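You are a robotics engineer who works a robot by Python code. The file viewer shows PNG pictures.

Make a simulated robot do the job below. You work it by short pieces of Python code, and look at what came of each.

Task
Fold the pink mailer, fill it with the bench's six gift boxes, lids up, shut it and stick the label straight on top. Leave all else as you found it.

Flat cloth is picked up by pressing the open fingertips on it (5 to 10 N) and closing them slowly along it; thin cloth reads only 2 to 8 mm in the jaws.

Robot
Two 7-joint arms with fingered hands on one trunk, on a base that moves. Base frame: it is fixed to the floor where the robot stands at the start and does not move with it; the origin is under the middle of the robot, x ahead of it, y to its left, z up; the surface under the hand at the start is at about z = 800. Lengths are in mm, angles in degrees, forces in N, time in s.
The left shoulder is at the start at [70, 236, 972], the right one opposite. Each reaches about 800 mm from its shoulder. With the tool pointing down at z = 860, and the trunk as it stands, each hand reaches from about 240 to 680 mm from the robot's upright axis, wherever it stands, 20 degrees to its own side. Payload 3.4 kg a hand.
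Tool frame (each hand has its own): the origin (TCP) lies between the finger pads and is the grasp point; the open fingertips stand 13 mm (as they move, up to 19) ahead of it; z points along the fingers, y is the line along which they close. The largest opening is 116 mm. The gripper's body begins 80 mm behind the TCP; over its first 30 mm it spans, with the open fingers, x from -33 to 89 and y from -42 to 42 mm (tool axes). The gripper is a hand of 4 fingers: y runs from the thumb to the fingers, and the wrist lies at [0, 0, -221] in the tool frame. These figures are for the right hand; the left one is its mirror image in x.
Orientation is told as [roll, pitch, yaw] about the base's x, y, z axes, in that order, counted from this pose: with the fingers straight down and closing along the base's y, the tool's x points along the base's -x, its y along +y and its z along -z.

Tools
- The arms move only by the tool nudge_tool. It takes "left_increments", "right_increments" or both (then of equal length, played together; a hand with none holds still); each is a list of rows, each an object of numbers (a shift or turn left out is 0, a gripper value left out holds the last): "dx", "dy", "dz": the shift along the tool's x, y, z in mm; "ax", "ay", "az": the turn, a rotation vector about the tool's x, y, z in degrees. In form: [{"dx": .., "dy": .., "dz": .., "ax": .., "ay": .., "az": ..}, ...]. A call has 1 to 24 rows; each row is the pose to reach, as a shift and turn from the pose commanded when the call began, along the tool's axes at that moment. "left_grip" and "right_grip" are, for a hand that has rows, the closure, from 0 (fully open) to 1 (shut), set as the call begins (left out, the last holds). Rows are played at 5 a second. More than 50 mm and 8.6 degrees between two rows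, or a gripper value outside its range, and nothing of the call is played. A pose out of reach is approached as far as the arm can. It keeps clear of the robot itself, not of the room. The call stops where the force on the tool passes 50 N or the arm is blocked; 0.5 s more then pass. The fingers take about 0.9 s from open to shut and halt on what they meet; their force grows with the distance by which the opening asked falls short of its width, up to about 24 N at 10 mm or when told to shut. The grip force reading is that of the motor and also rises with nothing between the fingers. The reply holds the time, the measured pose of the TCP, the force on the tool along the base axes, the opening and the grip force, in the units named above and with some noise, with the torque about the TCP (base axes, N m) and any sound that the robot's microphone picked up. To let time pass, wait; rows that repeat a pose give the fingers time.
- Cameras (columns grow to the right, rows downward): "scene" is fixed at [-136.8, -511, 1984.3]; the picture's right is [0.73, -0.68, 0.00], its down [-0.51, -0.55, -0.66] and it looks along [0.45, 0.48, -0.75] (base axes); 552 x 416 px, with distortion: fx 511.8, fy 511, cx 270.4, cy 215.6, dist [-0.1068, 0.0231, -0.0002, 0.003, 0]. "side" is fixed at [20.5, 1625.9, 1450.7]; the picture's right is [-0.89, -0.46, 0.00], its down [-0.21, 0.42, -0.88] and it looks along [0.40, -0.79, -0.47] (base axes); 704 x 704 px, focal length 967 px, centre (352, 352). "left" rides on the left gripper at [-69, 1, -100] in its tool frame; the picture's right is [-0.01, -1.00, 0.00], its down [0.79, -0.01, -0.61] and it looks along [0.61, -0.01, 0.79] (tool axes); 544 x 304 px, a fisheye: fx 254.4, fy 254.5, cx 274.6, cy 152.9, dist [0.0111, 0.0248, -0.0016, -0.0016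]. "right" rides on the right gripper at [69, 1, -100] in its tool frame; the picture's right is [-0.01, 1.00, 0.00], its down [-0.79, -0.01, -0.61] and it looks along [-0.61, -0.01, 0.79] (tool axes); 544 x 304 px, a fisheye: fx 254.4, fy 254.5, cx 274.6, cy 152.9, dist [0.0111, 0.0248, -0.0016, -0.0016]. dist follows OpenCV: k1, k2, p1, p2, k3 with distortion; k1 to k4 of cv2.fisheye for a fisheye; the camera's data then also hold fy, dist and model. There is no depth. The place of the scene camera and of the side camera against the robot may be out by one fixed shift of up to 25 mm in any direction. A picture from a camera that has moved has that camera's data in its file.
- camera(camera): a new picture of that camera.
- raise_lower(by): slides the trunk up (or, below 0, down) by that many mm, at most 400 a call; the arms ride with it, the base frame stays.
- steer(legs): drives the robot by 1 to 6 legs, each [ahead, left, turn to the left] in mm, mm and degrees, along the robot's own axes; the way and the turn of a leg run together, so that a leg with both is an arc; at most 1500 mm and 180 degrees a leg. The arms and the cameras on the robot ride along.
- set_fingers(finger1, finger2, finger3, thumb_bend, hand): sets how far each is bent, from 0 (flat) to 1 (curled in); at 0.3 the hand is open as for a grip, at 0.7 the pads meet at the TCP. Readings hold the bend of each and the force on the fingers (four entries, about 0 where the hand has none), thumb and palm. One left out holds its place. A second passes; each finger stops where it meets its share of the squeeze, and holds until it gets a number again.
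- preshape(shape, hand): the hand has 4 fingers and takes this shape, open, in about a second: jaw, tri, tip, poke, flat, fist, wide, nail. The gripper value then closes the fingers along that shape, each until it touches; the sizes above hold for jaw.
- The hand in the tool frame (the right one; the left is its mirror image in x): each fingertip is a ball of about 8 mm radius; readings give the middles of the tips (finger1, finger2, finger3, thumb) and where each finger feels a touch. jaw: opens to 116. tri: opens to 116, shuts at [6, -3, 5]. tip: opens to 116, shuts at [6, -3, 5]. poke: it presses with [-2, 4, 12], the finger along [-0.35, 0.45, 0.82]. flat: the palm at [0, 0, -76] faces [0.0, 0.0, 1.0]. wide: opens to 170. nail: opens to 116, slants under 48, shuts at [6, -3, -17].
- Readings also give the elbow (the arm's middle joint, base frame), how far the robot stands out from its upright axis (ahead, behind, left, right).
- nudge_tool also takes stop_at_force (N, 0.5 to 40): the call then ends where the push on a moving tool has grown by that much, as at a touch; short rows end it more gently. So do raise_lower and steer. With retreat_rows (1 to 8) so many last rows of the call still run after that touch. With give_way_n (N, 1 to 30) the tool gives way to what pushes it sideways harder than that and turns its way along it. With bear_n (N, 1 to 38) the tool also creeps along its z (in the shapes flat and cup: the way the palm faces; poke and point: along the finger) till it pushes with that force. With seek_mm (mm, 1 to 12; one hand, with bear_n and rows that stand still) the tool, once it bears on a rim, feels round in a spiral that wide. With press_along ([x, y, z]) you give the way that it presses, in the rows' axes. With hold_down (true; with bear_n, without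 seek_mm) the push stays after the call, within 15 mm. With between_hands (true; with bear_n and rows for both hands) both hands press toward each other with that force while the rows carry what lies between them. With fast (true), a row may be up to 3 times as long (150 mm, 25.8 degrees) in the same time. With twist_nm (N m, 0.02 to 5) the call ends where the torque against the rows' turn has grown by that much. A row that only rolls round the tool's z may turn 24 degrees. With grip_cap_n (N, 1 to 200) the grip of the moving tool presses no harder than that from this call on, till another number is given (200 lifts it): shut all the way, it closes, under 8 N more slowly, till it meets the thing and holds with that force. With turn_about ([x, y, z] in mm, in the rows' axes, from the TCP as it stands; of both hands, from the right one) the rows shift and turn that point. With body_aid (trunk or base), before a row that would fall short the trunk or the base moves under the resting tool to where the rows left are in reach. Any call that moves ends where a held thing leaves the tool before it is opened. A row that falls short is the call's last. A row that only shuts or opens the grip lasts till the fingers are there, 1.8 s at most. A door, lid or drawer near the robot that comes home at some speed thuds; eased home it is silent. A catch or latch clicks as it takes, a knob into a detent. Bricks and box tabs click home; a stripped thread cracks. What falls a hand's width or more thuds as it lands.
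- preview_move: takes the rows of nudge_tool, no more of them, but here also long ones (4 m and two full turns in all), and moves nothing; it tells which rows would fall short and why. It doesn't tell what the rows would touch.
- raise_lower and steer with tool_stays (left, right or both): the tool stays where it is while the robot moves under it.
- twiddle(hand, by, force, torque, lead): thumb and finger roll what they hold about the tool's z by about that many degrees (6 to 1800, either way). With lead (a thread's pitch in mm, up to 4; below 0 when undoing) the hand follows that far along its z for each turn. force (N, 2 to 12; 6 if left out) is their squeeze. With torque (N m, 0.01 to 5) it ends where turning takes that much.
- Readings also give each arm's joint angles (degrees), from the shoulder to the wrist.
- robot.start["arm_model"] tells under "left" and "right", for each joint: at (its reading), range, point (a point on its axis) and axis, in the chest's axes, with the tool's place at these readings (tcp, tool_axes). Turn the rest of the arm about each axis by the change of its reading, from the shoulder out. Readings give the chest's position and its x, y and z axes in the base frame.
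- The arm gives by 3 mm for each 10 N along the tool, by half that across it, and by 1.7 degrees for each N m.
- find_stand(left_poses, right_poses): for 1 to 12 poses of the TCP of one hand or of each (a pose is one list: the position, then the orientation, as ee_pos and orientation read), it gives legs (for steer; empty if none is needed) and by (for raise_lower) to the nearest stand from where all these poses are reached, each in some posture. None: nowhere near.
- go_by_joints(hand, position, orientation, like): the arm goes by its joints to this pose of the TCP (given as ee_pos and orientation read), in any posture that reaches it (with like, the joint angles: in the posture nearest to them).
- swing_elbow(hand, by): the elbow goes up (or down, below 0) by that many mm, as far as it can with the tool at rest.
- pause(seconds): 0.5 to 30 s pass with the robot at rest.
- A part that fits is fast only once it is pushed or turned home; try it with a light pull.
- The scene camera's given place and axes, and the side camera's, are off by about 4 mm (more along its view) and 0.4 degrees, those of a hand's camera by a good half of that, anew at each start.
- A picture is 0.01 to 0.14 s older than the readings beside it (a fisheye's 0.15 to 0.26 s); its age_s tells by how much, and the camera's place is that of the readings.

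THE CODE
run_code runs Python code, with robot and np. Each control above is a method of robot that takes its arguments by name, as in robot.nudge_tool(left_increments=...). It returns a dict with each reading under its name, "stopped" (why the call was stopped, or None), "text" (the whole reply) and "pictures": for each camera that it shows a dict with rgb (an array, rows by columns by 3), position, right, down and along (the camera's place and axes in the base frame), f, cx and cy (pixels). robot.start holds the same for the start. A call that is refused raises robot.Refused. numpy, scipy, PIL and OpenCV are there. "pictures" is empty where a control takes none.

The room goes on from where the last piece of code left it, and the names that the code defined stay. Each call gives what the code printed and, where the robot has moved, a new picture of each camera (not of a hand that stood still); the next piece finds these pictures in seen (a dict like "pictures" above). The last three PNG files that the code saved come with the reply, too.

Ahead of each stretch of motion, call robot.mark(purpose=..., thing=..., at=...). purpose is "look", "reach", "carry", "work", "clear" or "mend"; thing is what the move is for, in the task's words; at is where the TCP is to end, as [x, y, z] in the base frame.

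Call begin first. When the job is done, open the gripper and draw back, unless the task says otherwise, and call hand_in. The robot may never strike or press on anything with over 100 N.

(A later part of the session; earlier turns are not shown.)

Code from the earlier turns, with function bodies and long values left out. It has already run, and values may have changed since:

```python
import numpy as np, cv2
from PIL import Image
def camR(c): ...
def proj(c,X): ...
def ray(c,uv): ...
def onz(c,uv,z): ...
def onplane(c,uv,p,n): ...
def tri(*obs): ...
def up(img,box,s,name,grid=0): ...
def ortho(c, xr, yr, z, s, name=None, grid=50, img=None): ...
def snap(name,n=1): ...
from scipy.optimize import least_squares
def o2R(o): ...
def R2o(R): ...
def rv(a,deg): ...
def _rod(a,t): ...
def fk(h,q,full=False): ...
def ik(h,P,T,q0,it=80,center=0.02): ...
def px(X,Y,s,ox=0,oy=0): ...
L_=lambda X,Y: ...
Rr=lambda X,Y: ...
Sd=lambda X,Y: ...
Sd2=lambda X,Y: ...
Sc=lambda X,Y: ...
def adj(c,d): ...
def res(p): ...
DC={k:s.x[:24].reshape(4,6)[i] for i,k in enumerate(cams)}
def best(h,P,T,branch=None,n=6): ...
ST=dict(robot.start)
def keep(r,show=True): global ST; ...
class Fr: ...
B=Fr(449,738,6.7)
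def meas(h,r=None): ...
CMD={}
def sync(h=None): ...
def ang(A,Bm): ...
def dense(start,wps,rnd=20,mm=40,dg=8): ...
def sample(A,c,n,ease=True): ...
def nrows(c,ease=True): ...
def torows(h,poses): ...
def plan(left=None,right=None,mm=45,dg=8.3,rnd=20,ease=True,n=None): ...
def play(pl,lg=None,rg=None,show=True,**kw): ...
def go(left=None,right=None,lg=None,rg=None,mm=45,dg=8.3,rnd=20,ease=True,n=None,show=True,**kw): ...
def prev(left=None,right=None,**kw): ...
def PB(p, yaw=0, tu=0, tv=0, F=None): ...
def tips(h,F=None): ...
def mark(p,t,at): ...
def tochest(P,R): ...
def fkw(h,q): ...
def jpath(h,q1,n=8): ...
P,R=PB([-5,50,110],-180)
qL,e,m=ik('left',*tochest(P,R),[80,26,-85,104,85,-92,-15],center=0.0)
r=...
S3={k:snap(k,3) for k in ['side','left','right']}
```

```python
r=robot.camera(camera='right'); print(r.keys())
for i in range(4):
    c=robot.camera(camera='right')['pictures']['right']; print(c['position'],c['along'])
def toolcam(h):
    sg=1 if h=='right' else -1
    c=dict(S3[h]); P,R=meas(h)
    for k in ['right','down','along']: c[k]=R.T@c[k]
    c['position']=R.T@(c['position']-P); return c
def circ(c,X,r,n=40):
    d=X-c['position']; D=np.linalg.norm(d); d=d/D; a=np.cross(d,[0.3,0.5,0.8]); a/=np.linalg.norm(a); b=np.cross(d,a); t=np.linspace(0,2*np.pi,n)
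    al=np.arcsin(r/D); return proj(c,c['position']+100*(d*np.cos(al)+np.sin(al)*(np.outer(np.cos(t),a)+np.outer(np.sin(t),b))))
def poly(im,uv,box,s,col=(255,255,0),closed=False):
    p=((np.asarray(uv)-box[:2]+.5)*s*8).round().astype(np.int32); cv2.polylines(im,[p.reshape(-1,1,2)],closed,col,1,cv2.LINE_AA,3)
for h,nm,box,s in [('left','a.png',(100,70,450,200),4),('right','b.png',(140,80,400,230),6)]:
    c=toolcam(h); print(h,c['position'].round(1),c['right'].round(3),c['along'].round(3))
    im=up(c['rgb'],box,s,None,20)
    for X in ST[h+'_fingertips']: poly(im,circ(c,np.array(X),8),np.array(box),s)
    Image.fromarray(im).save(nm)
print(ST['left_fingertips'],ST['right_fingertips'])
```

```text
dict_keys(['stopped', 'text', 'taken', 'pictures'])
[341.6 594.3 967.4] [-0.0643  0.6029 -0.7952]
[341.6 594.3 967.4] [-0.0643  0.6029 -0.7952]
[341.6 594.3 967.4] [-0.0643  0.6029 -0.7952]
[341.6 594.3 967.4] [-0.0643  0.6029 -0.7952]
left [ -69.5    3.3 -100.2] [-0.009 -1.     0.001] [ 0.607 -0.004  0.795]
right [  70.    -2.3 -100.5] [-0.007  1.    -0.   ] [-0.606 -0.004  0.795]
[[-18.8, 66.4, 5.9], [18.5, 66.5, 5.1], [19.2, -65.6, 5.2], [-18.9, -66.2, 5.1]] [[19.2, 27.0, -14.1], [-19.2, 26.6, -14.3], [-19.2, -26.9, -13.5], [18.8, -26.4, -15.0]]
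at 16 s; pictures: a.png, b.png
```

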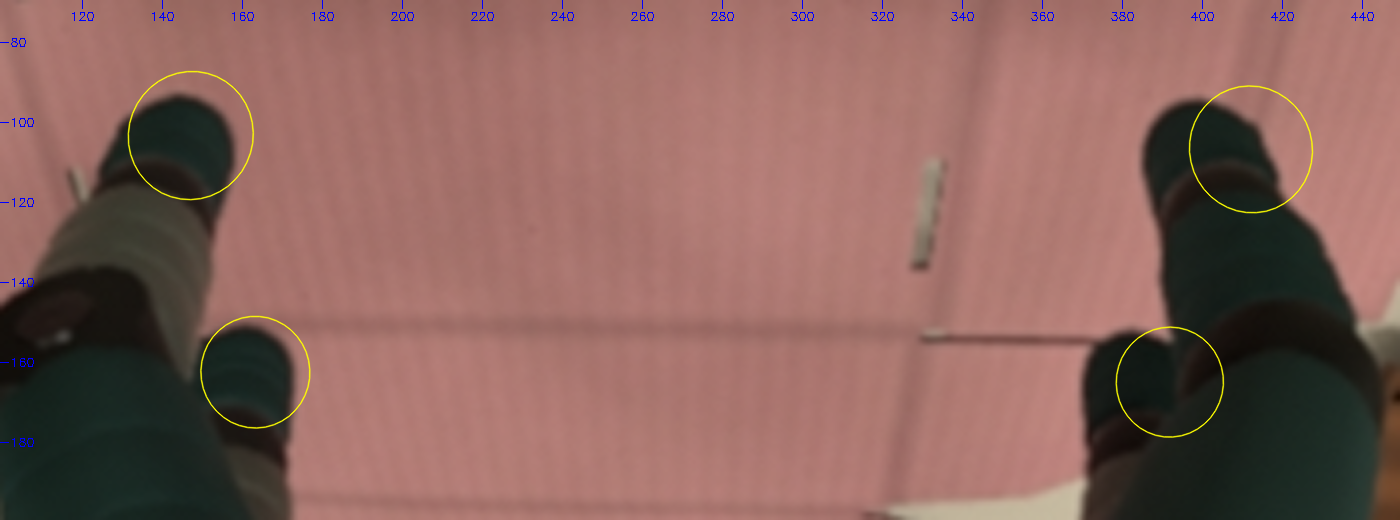

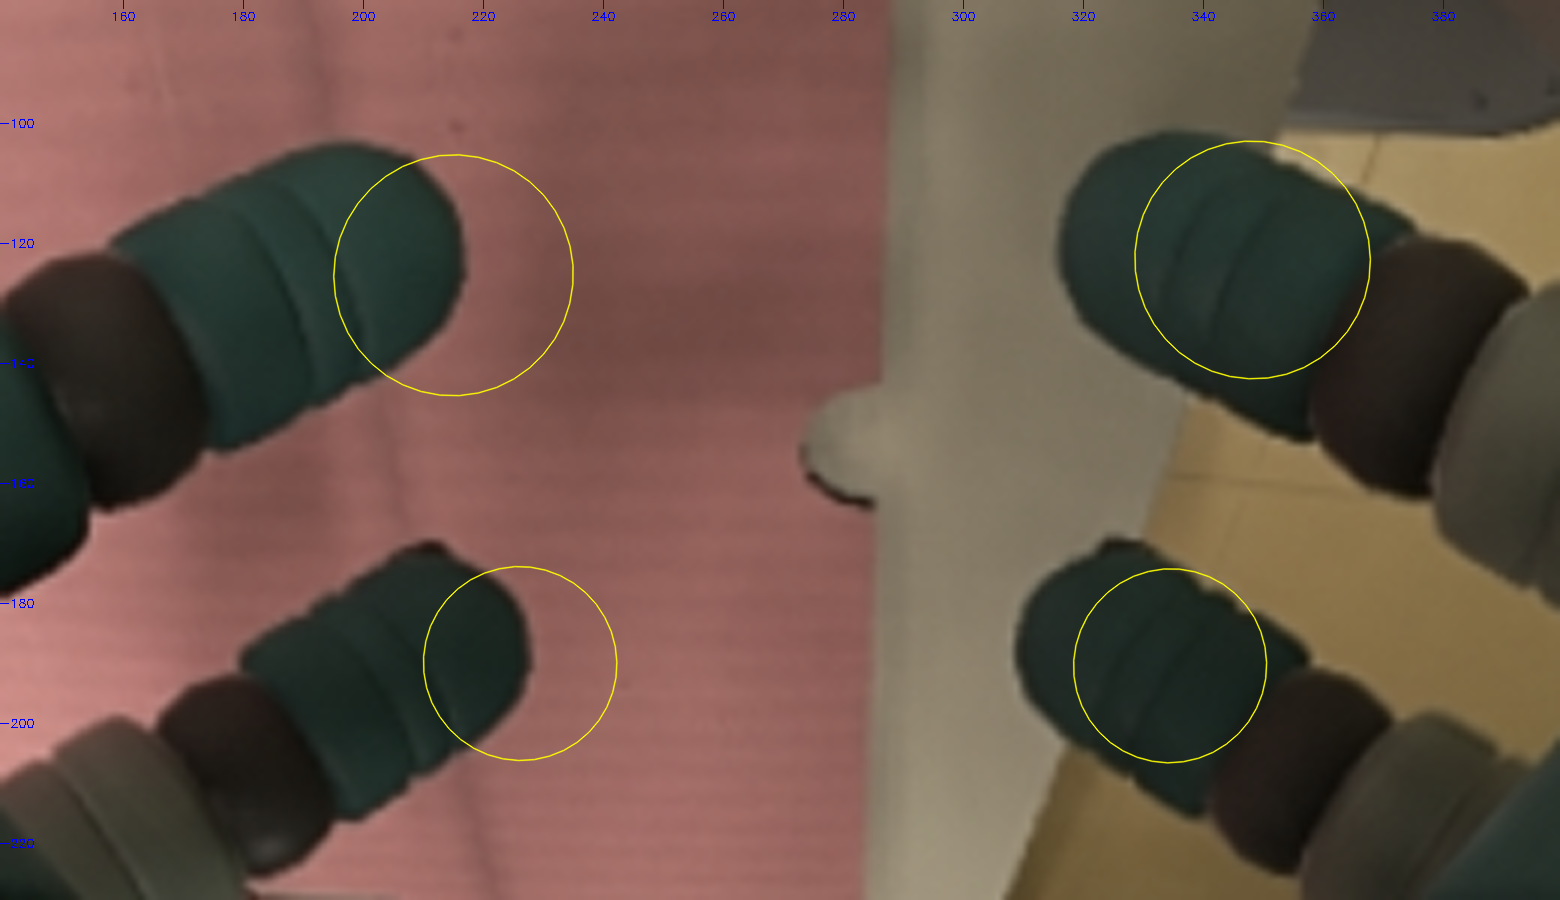

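```python
lib4=r'''
# ---- blank model, flat outlines in the blank frame (u,v)
def mir(p): return [(u,-v) for u,v in p]
HU,HV=74.5,116.
PAN={}
PAN['base']=(None,None,None,[(-HU,-HV),(HU,-HV),(HU,HV),(-HU,HV)])
PAN['F']=('base',(-HU,0),(0,1),[(-HU,-114),(-142.5,-114),(-142.5,-10),(-133,0),(-142.5,10),(-142.5,114),(-HU,114)])
PAN['K']=('base',(HU,0),(0,-1),[(HU,-114),(143.5,-114),(143.5,114),(HU,114)])
PAN['lid']=('K',(143.5,0),(0,-1),[(143.5,-106),(288,-106),(288,106),(143.5,106)])
PAN['T']=('lid',(288,0),(0,-1),[(288,-100),(333,-100),(345,-95),(350,-83),(350,83),(345,95),(333,100),(288,100)])
for s,n in ((1,'L'),(-1,'R')):
    f=(lambda p:p) if s==1 else mir
    PAN['ef'+n]=('F',(0,113*s),(s,0),f([(-77,113),(-77,179),(-81,183),(-124.5,183),(-137,159),(-140,113)]))
    PAN['ek'+n]=('K',(0,113*s),(s,0),f([(77,113),(77,179),(81,183),(124.5,183),(138,159),(141,113)]))
    PAN['w'+n]=('lid',(0,105.5*s),(s,0),f([(145,105.5),(146.5,115),(152,126),(163,138),(182,152),(207,164.5),(260,164.5),(281,105.5)]))
    PAN['o'+n]=('base',(0,HV*s),(s,0),f([(-HU,HV),(-HU,184.5),(HU,184.5),(HU,HV)]))
    PAN['s'+n]=('o'+n,(0,184.5*s),(s,0),f([(-72,184.5),(-72,191),(72,191),(72,184.5)]))
    PAN['i'+n]=('s'+n,(0,191*s),(s,0),f([(-72,191),(-68.5,258),(-53,258),(-52,260.5),(-27,260.5),(-26,258),(26,258),(27,260.5),(52,260.5),(53,258),(68.5,258),(72,191)]))
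SLOTS=[[(a*25,b*107.3),(a*54.5,b*107.3),(a*54.5,b*111.7),(a*25,b*111.7)] for a in(1,-1) for b in (1,-1)]
TH=1.0
def ptf(n,A):
    par,p,ax,_=PAN[n]
    if par is None: return np.eye(3),np.zeros(3)
    R,t=ptf(par,A); p=np.array([p[0],p[1],TH]); Ri=rv([ax[0],ax[1],0],A.get(n,0))
    return R@Ri,R@(p-Ri@p)+t
def ppt(n,A,uv,off=0.):
    R,t=ptf(n,A); uv=np.asarray(uv,float); X=np.concatenate([uv,np.full(uv.shape[:-1]+(1,),TH+off)],-1); return X@R.T+t
def dens(p,closed=True,step=4):
    p=np.asarray(p,float); q=np.vstack([p,p[:1]]) if closed else p
    return np.vstack([np.linspace(a,b,max(2,int(np.linalg.norm(b-a)/step))) for a,b in zip(q[:-1],q[1:])])
def over(c,A,name=None,box=None,s=2.5,F=None,only=None,extra=(),grid=20,col=(255,255,0)):
    F=F or B; H,W=c['rgb'].shape[:2]; box=np.array(box or (0,0,W,H)); im=up(c['rgb'],box,s,None,grid); o=im.copy(); cb=F.cam(c)
    def dr(X,col):
        uv=proj(cb,X); ok=(np.abs(uv).max(1)<1500)&((X-cb['position'])@cb['along']>5)
        for seg in np.split(np.arange(len(X)),np.where(np.diff(ok.astype(int))!=0)[0]+1):
            if ok[seg[0]] and len(seg)>1: poly(o,uv[seg],box,s,col)
    for n in (only if only is not None else PAN): dr(ppt(n,A,dens(PAN[n][3]),0.8),col)
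    if only is None or 'base' in only:
        for sl in SLOTS: dr(ppt('base',A,dens(sl),0.8),col)
    for X in extra: dr(np.asarray(X,float),(0,255,255))
    im=cv2.addWeighted(im,.4,o,.6,0)
    if name: Image.fromarray(im).save(name)
    return im
def hcam(h,c,pose=None):
    P,R=pose or CMD[h]; c=dict(c); m=MOUNT[h]; c['position']=P+R@m['position']
    for k in ['right','down','along']: c[k]=R@m[k]
    return c
def cur(h):
    P,R=CMD[h]; F=np.array(ST[h+'_force']); f=R.T@F
    if np.linalg.norm(F)<2: return P,R
    return P+R@(f*[.15,.15,.3]),meas(h)[1]
def pic(k,n=2):
    c=snap(k,n)
    return hcam(k,c,cur(k)) if k in MOUNT else adj(c,DC[k])
'''
open('lib4.py','w').write(lib4); exec(lib4)
MOUNT={}
ob={'right':([(19,26.7,-14.2),(19,-26.7,-14.2),(-19,26.7,-14.2),(-19,-26.7,-14.2)],[px(*p,6,140,80) for p in [(1168,243),(358,255),(1100,645),(445,645)]]),
    'left':([(-19,66,5),(-19,-66,5),(19,66,5),(19,-66,5)],[px(*p,4,100,70) for p in [(182,150),(1197,153),(248,372),(1127,376)]])}
for h,sg in (('right',1),('left',-1)):
    c=toolcam(h); c['position']=np.array([69.*sg,1,-100])
    al=np.array([-.606*sg,-.006,.7955]); rt=np.array([-.0105,sg*1.,0]); al/=np.linalg.norm(al); rt-=al*(rt@al); rt/=np.linalg.norm(rt)
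    c['along']=al; c['right']=rt; c['down']=np.cross(al,rt)
    f=lambda d:np.r_[((proj(adj(c,d),np.array(ob[h][0]))-ob[h][1])/1.2).ravel(),d[:3]/2,d[3:]/.25]
    s=least_squares(f,np.zeros(6)); m=adj(c,s.x); print(h,s.x.round(2),s.fun[:8].round(1)); MOUNT[h]={k:m[k] for k in ['position','right','down','along']}
CMD['left']=PB([-5,50,110],-180); CMD['left']=(CMD['left'][0]+[.5,1,0],CMD['left'][1])
B=Fr(*B.w([9,-3,0])[:2],6.7)
over(pic('left'),{},'a.png',s=3); over(pic('right'),{},'b.png',s=3);
```

```text
right [-0.4   2.7  -0.57 -0.06 -0.1  -0.08] [-0.7 -0.4  0.5 -0.8  0.3  0.6  0.3  1.1]
left [-3.64 -1.74 -4.71  0.12  0.01  0.05] [-0.5 -0.8  0.4 -0.1 -0.3  0.3  0.6  0.7]
at 16 s; pictures: a.png, b.png
```

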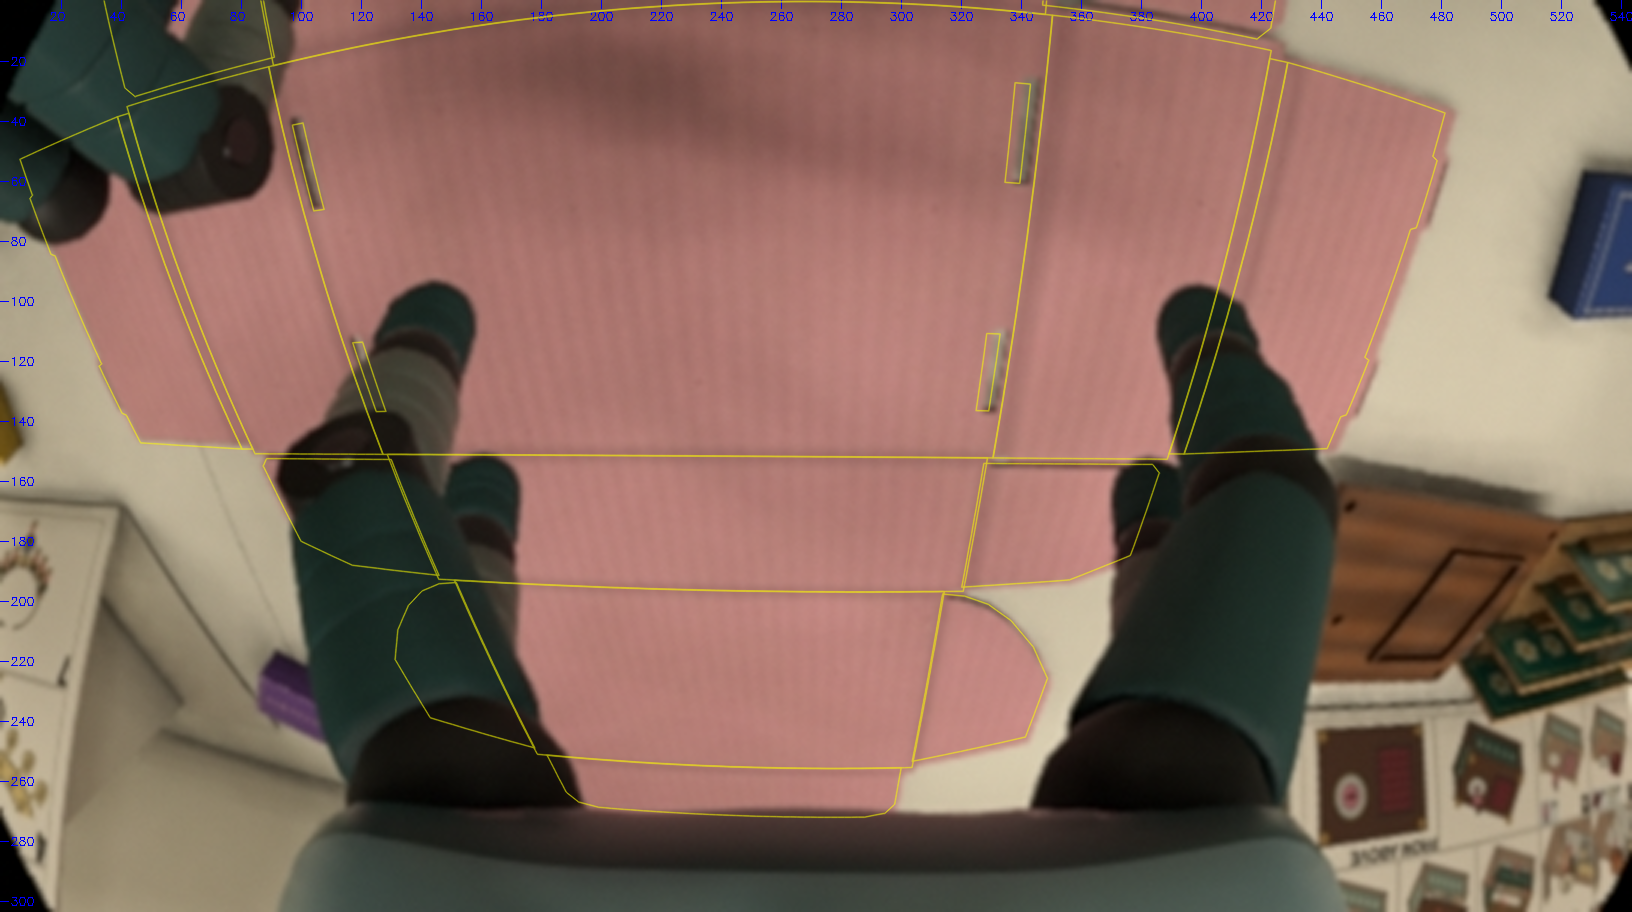

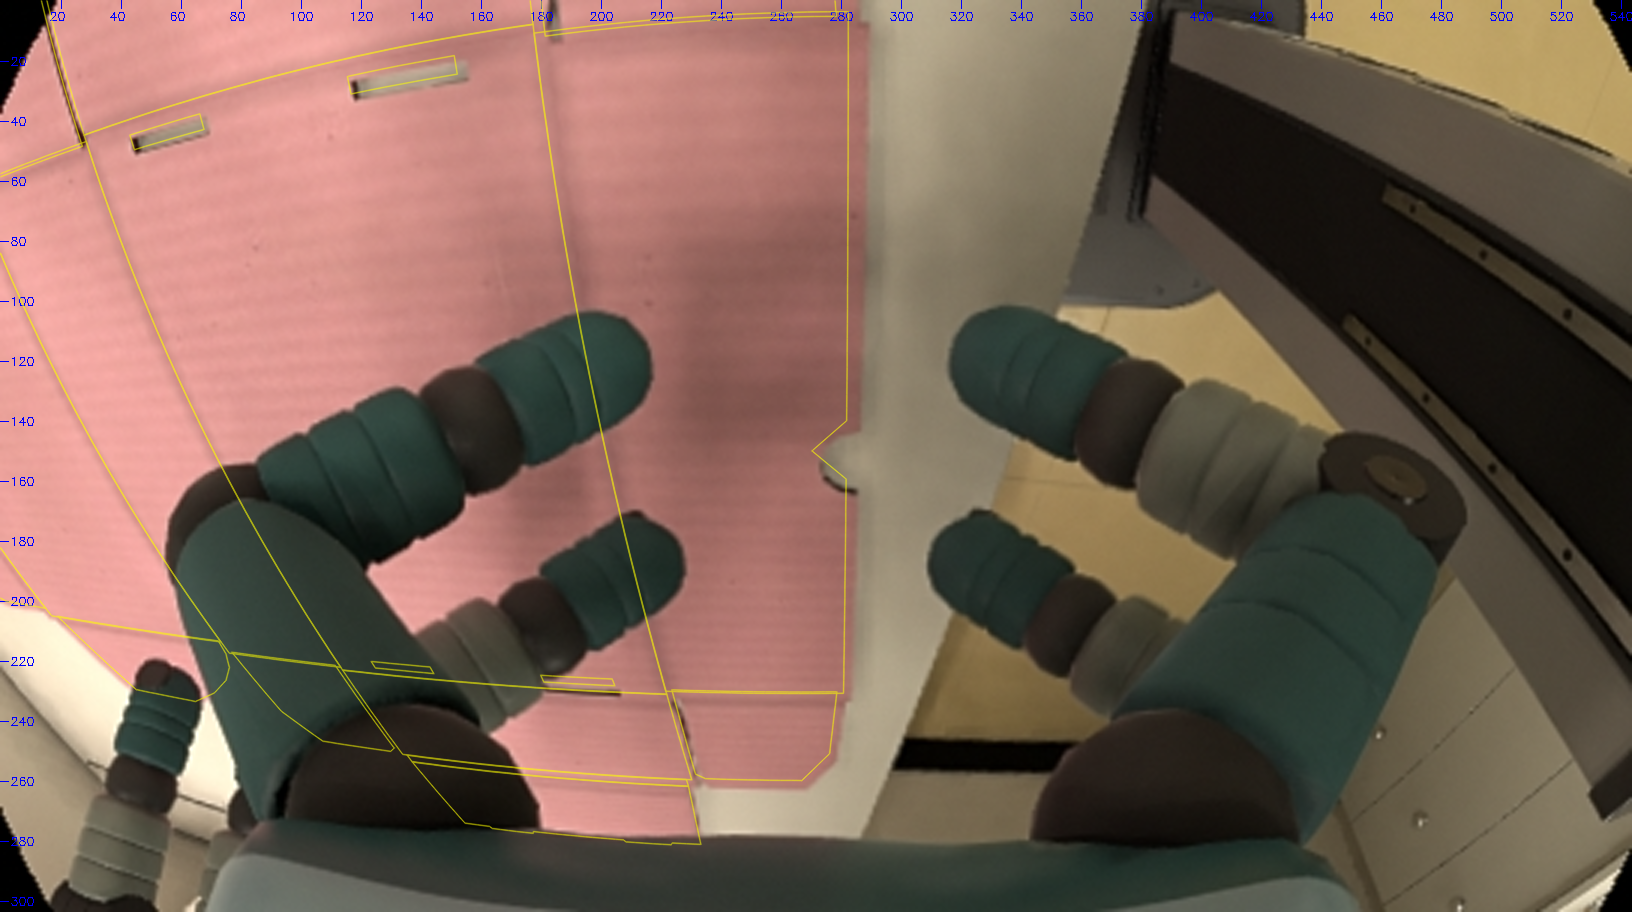

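```python
MOUNT['left']['position']=np.array([-69.,-0.7,-100.])
PL=[((1031,80),(-54.5,109.5)),((1020,184),(-25,109.5)),((999,331),(25,109.5)),((988,411),(54.5,109.5)),((296,120),(-54.5,-109.5)),((317,210),(-25,-109.5)),((1455,111),(-68.5,258)),((1336,450),(68.5,258)),((137,441),(68.5,-258)),((1027,737),(260,164.5))]
PR=[((353,90),(-25,-109.5)),((467,70),(-54.5,-109.5)),((133,145),(54.5,-109.5)),((208,124),(25,-109.5)),((869,23),(-142.5,-114)),((851,701),(-142.5,114)),((861,430),(-142.5,-10)),((857,493),(-142.5,10)),((838,760),(-137,159)),((806,789),(-124.5,183))]
def fitB(c,pts,s=3):
    uv=np.array([px(*a,s) for a,b in pts]); X=np.array([[*b,1.8] for a,b in pts])
    f=lambda p:(proj(c,Fr(*p).w(X))-uv).ravel()
    s=least_squares(f,[*B.o[:2],B.yaw,B.o[2]],loss='soft_l1'); return s.x.round(2),np.abs(s.fun).max().round(1)
fl=fitB(pic('left',1),PL); fr=fitB(pic('right',1),PR); print(fl,fr)
B=Fr(*((fl[0]+fr[0])/2)); print(B.o,B.yaw)
mark('reach','base of the pink mailer',B.w([-5,55,20]))
r=go(left=[PB([-5,55,28],-180)],right=[PB([-128,-68,28],90,tv=-10)],lg=0.45,mm=25)
print(tips('left'),tips('right'),r['right_joint angles'])
```

```text
(array([460.25, 737.89,   6.65, 795.85]), np.float64(1.1)) (array([454.63, 736.76,   6.38, 801.11]), np.float64(1.4))
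[457.44  737.325 798.48 ] 6.515000000000001
t=18.0 stop=None
  l pos [443.9, 790.3, 825.2] ori [0.2, -0.2, -173.3] F [-0.3, 0.2, -0.1] w 59.5 gf 0.0
  r pos [336.7, 653.4, 824.1] ori [-10.1, -0.2, 96.6] F [0.5, -0.6, 0.2] w 44.2 gf 0.1
  ! off by [-2.3 -1.1 -1.3]
  ! off by [-1.3 -1.8 -2.4]
  >> left joints allow a turn about the tool's z of: [160.0, -190.0] | right joints allow a turn about the tool's z of: [60.0, -300.0]
[[-26.7  16.9  21.4]
 [ 11.7  17.   22.6]
 [ 11.1  90.4  22.1]
 [-27.1  92.1  21.1]] [[-158.5  -89.    34.7]
 [-158.2  -50.6   35.1]
 [-105.4  -50.5   43.7]
 [-106.1  -88.5   45. ]] [108.4, 23.7, -121.8, 142.6, -108.8, 66.7, 120.7]
at 18 s; pictures: scene, right, left, side
```

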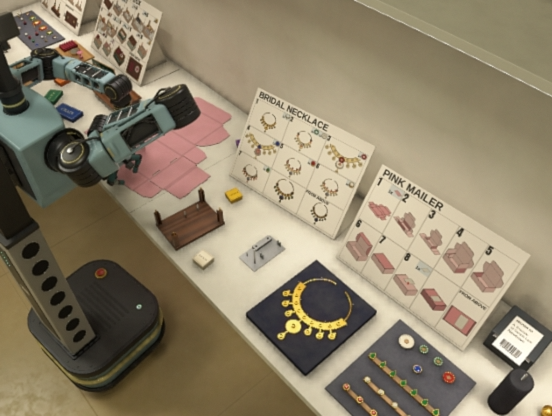

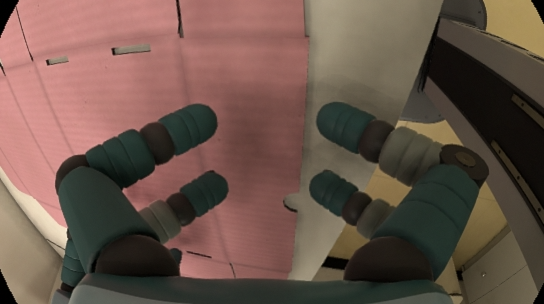

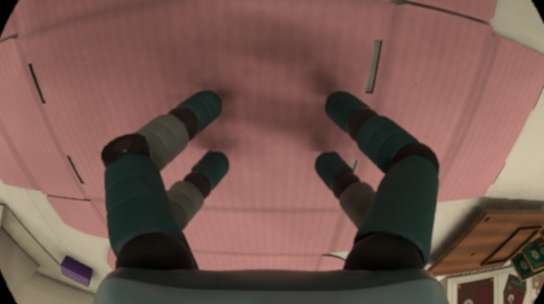

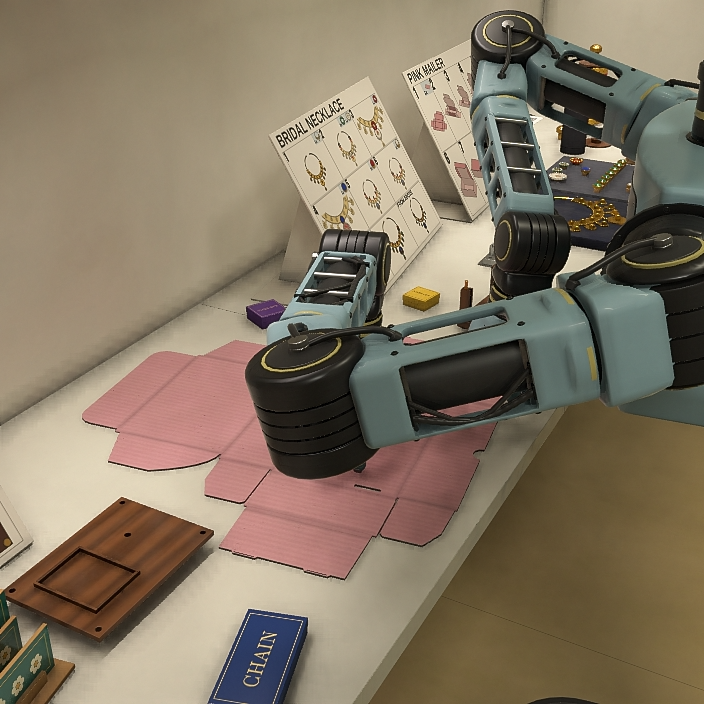

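```python
src=open('lib3.py').read().replace("np.linalg.norm(P-CMD[h][0])>2.5+.35*np.linalg.norm(F)","np.linalg.norm(P-CMD[h][0])>6+.35*np.linalg.norm(F)").replace("'trunk','robot x'","'left joints','right joints','trunk','robot x'")
open('lib3.py','w').write(src); _c=dict(CMD); exec(src); CMD.update(_c)
CMD['left']=PB([-5,55,27],-180); CMD['left']=(CMD['left'][0]+[-.8,-.4,0],CMD['left'][1])
CMD['right']=PB([-128,-68,26.5],90,tv=-10); CMD['right']=(CMD['right'][0]+[-.6,-.6,0],CMD['right'][1])
def still(h,n=3,**kw):
    return play({h:[CMD[h]]*n},**kw)
mark('work','hold the pink mailer down',B.w([-5,55,14]))
r=still('left',8,bear_n=15,hold_down=True)
print(tips('left'),r['left_finger forces'],r['left_fingertips'],r['right_ee_pos'])
over(pic('left'),{},'a.png',s=3); over(pic('right'),{},'b.png',s=3);
```

```text
t=19.7 stop=None
  l pos [444.7, 790.6, 815.7] ori [0.2, -0.1, -173.3] F [-1.0, -0.7, 15.9] w 63.0 gf 0.0
  r pos [336.2, 653.3, 824.2] ori [-10.1, -0.2, 96.6] F [-0.7, -0.7, 1.6] w 44.2 gf 0.1
[[-25.1  14.8  12.7]
 [ 13.4  14.8  11.9]
 [ 12.3  93.4  12.3]
 [-25.9  94.1  13.6]] [3.1, 3.2, 3.5, 0.1, 5.1, 0.0] [[-18.6, 39.5, 4.7], [19.9, 39.6, 5.4], [19.0, -39.0, 4.8], [-19.2, -39.8, 3.5]] [336.2, 653.3, 824.2]
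at 20 s; pictures: scene, left, side, a.png, b.png
```

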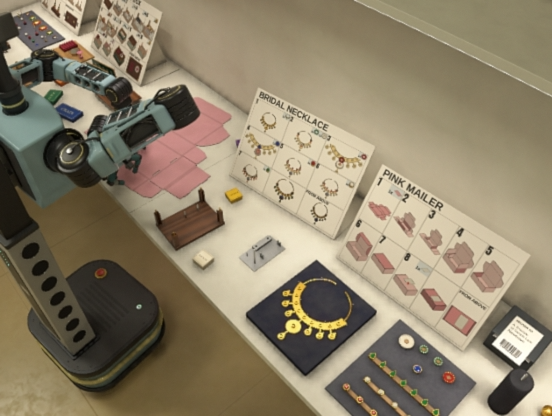

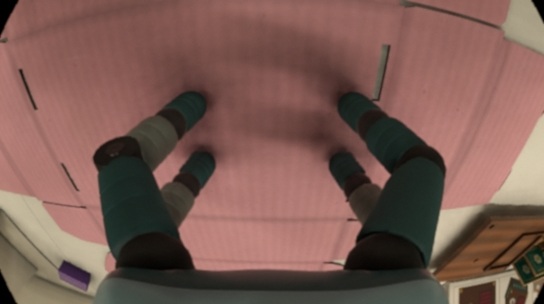

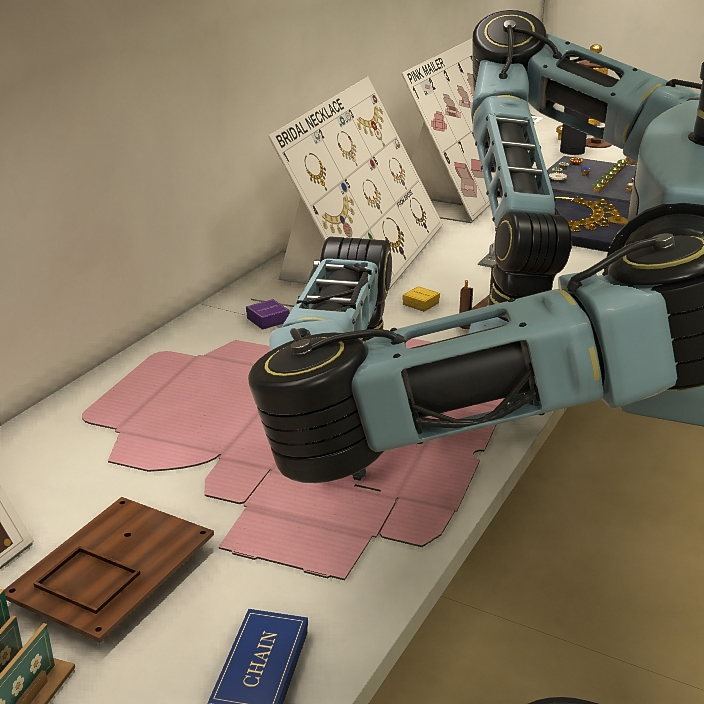

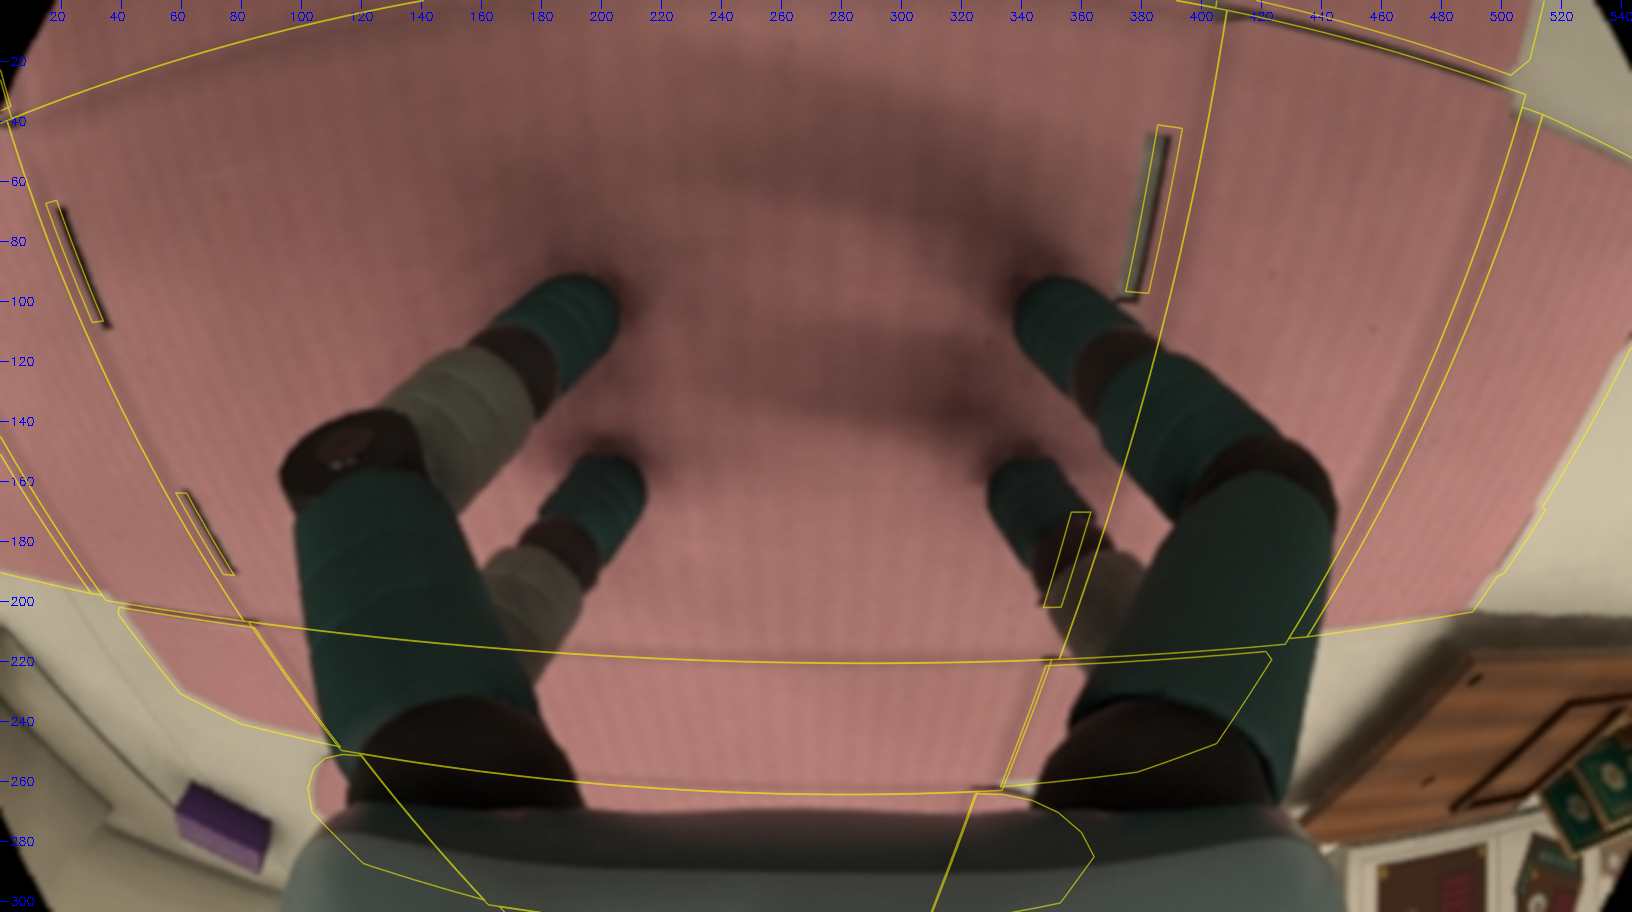

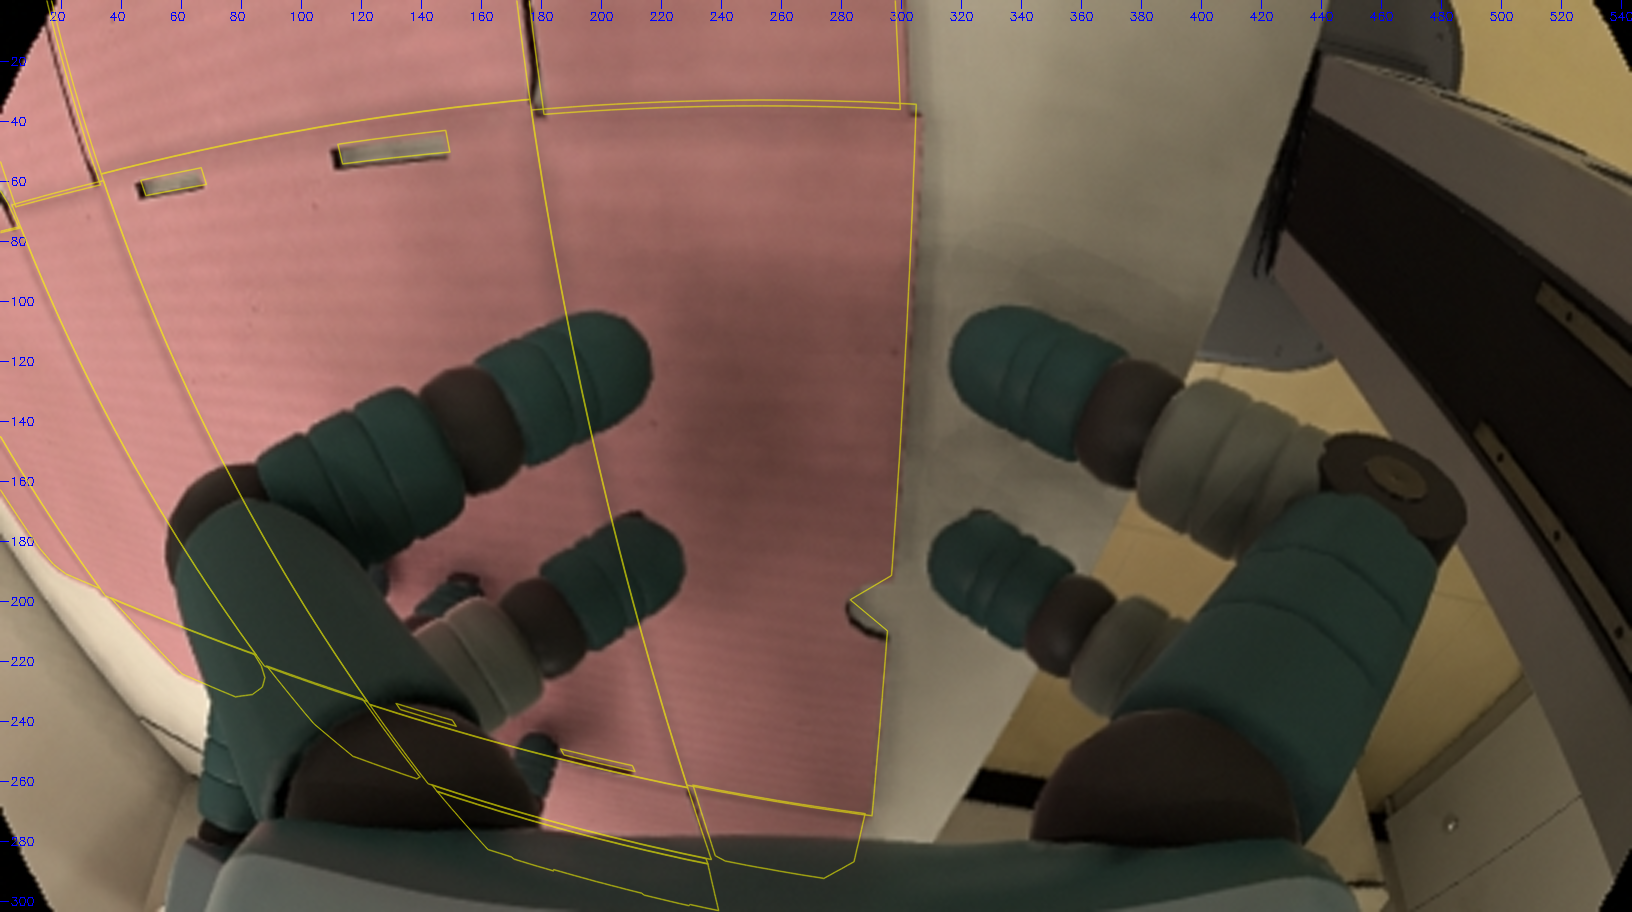

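```python
B=Fr(B.o[0],B.o[1],B.yaw,800.)
MOUNT['left']['position']=np.array([-71.5,-0.7,-103.5])
def st(h='right'):
    P,R=meas(h); print('  ',h,'tcp',B.l(P).round(1),'cmd',B.l(CMD[h][0]).round(1),'F',(np.array(ST[h+'_force'])@B.R).round(1),'ff',ST[h+'_finger forces'],'\n   tips',tips(h).tolist())
mark('reach','edge of the front wall',B.w([-124,-68,0]))
r=go(right=[PB([-124,-68,-4],90,tv=-10)],mm=5,stop_at_force=2.5); st()
over(pic('right'),{},'b.png',box=(180,60,420,240),s=6);
```

```text
t=22.0 stop=stopped in row 8 (right hand): the force on the tool changed by as much as was asked; the commanded pose now lies on the row's line, as far along as the tool got
  l pos [444.7, 790.5, 815.7] ori [0.0, -0.1, -173.3] F [-0.6, -0.8, 14.2] w 63.2 gf 0.1
  r pos [343.3, 653.0, 798.9] ori [-10.1, -0.2, 96.6] F [-0.3, 0.2, 0.8] w 43.7 gf 0.1
  >> stopped in row 8 (right hand): the force on the tool changed by as much as was asked; the commanded pose now lies on the row's line, as far along as the tool got
   right tcp [-123.   -70.8   -1.1] cmd [-123.   -70.8   -1.1] F [-0.3  0.2  0.8] ff [0.3, 0.1, 0.1, 0.0, 0.0, 0.0] 
   tips [[-152.9, -89.7, 9.4], [-153.3, -51.5, 9.1], [-98.9, -51.7, 17.0], [-99.6, -89.7, 18.2]]
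at 22 s; pictures: scene, right, side, b.png
```

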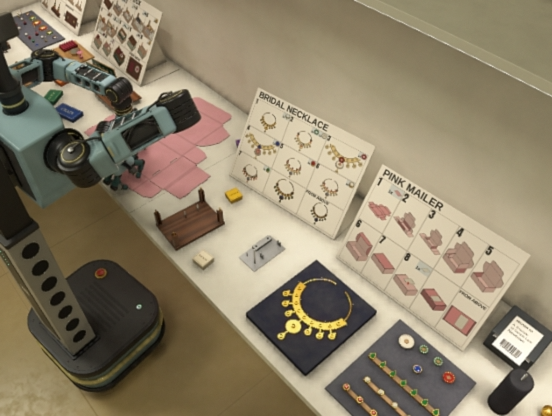

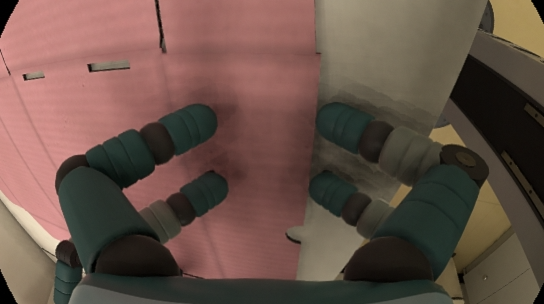

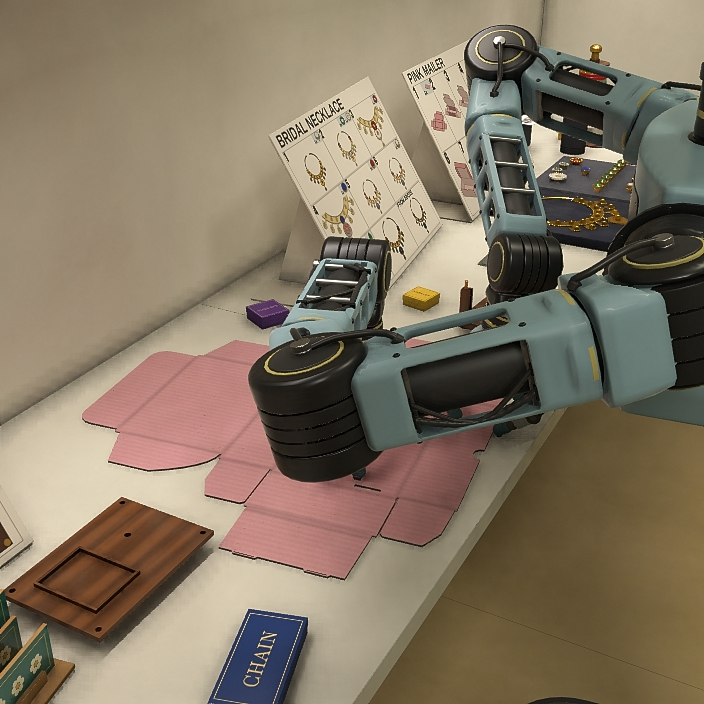

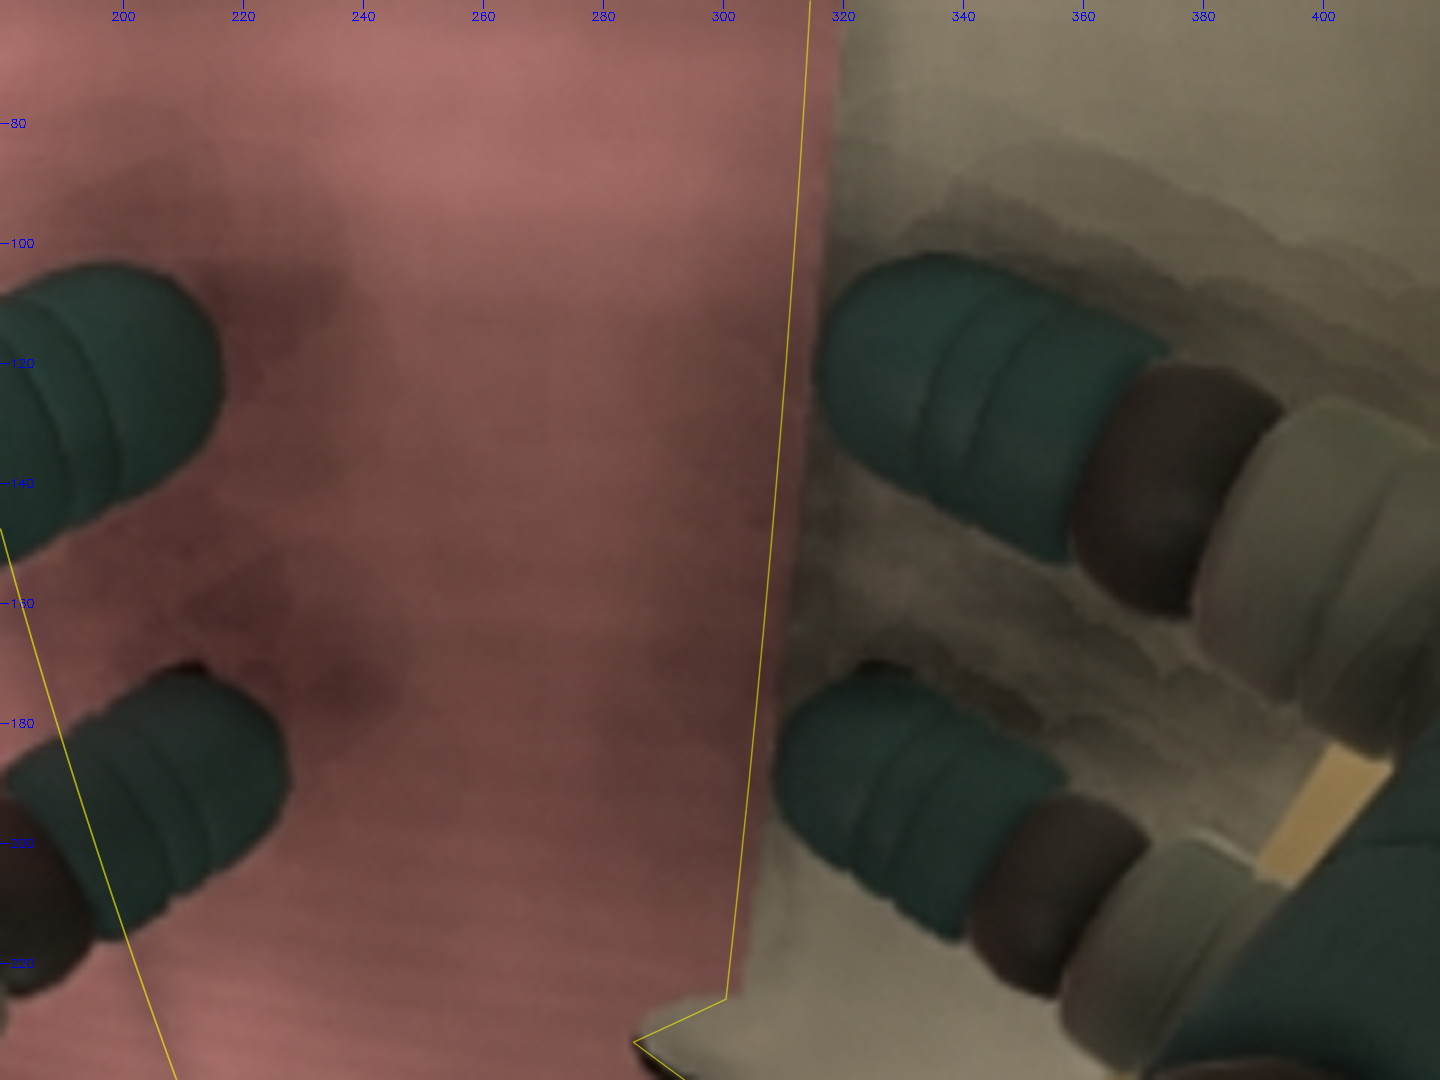

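```python
def rel(h,d,F=None): 
    return CMD[h][0]+(F or B).R@np.asarray(d,float),CMD[h][1]
mark('work','front wall of the pink mailer',B.w([-114,-70,-2]))
p1=rel('right',[1.5,0,-1.5]); p2=rel('right',[4,0,-1.5]); p3=rel('right',[6.5,0,-1.5]); p4=rel('right',[8.5,0,-1.5])
r=play({'right':[p1,p2,p3,p4,p4,p4]}); st(); st('left')
over(pic('right'),{},'b.png',box=(180,60,420,240),s=6);
```

```text
t=23.8 stop=None
  l pos [444.7, 790.3, 815.9] ori [0.0, 0.2, -173.3] F [1.0, -1.4, 14.9] w 64.9 gf 0.1
  r pos [349.0, 653.9, 800.1] ori [-9.7, -0.2, 96.6] F [-5.3, -0.3, 4.4] w 43.9 gf 0.0
   right tcp [-1.172e+02 -7.060e+01  1.000e-01] cmd [-114.5  -70.8   -2.6] F [-5.3  0.3  4.4] ff [3.8, 2.9, 0.0, 0.0, 0.1, 0.0] 
   tips [[-147.1, -90.6, 10.3], [-147.8, -51.7, 10.3], [-93.0, -51.4, 18.0], [-93.7, -89.4, 19.3]]
   left tcp [-6.6 54.1 15.9] cmd [-6.5 54.5 10.9] F [ 0.8 -1.5 14.9] ff [0.3, 4.8, 3.9, 0.0, 4.7, 0.0] 
   tips [[-25.1, 14.5, 11.1], [12.9, 14.6, 10.9], [12.4, 94.2, 11.0], [-25.5, 94.7, 10.2]]
at 24 s; pictures: scene, right, side, b.png
```

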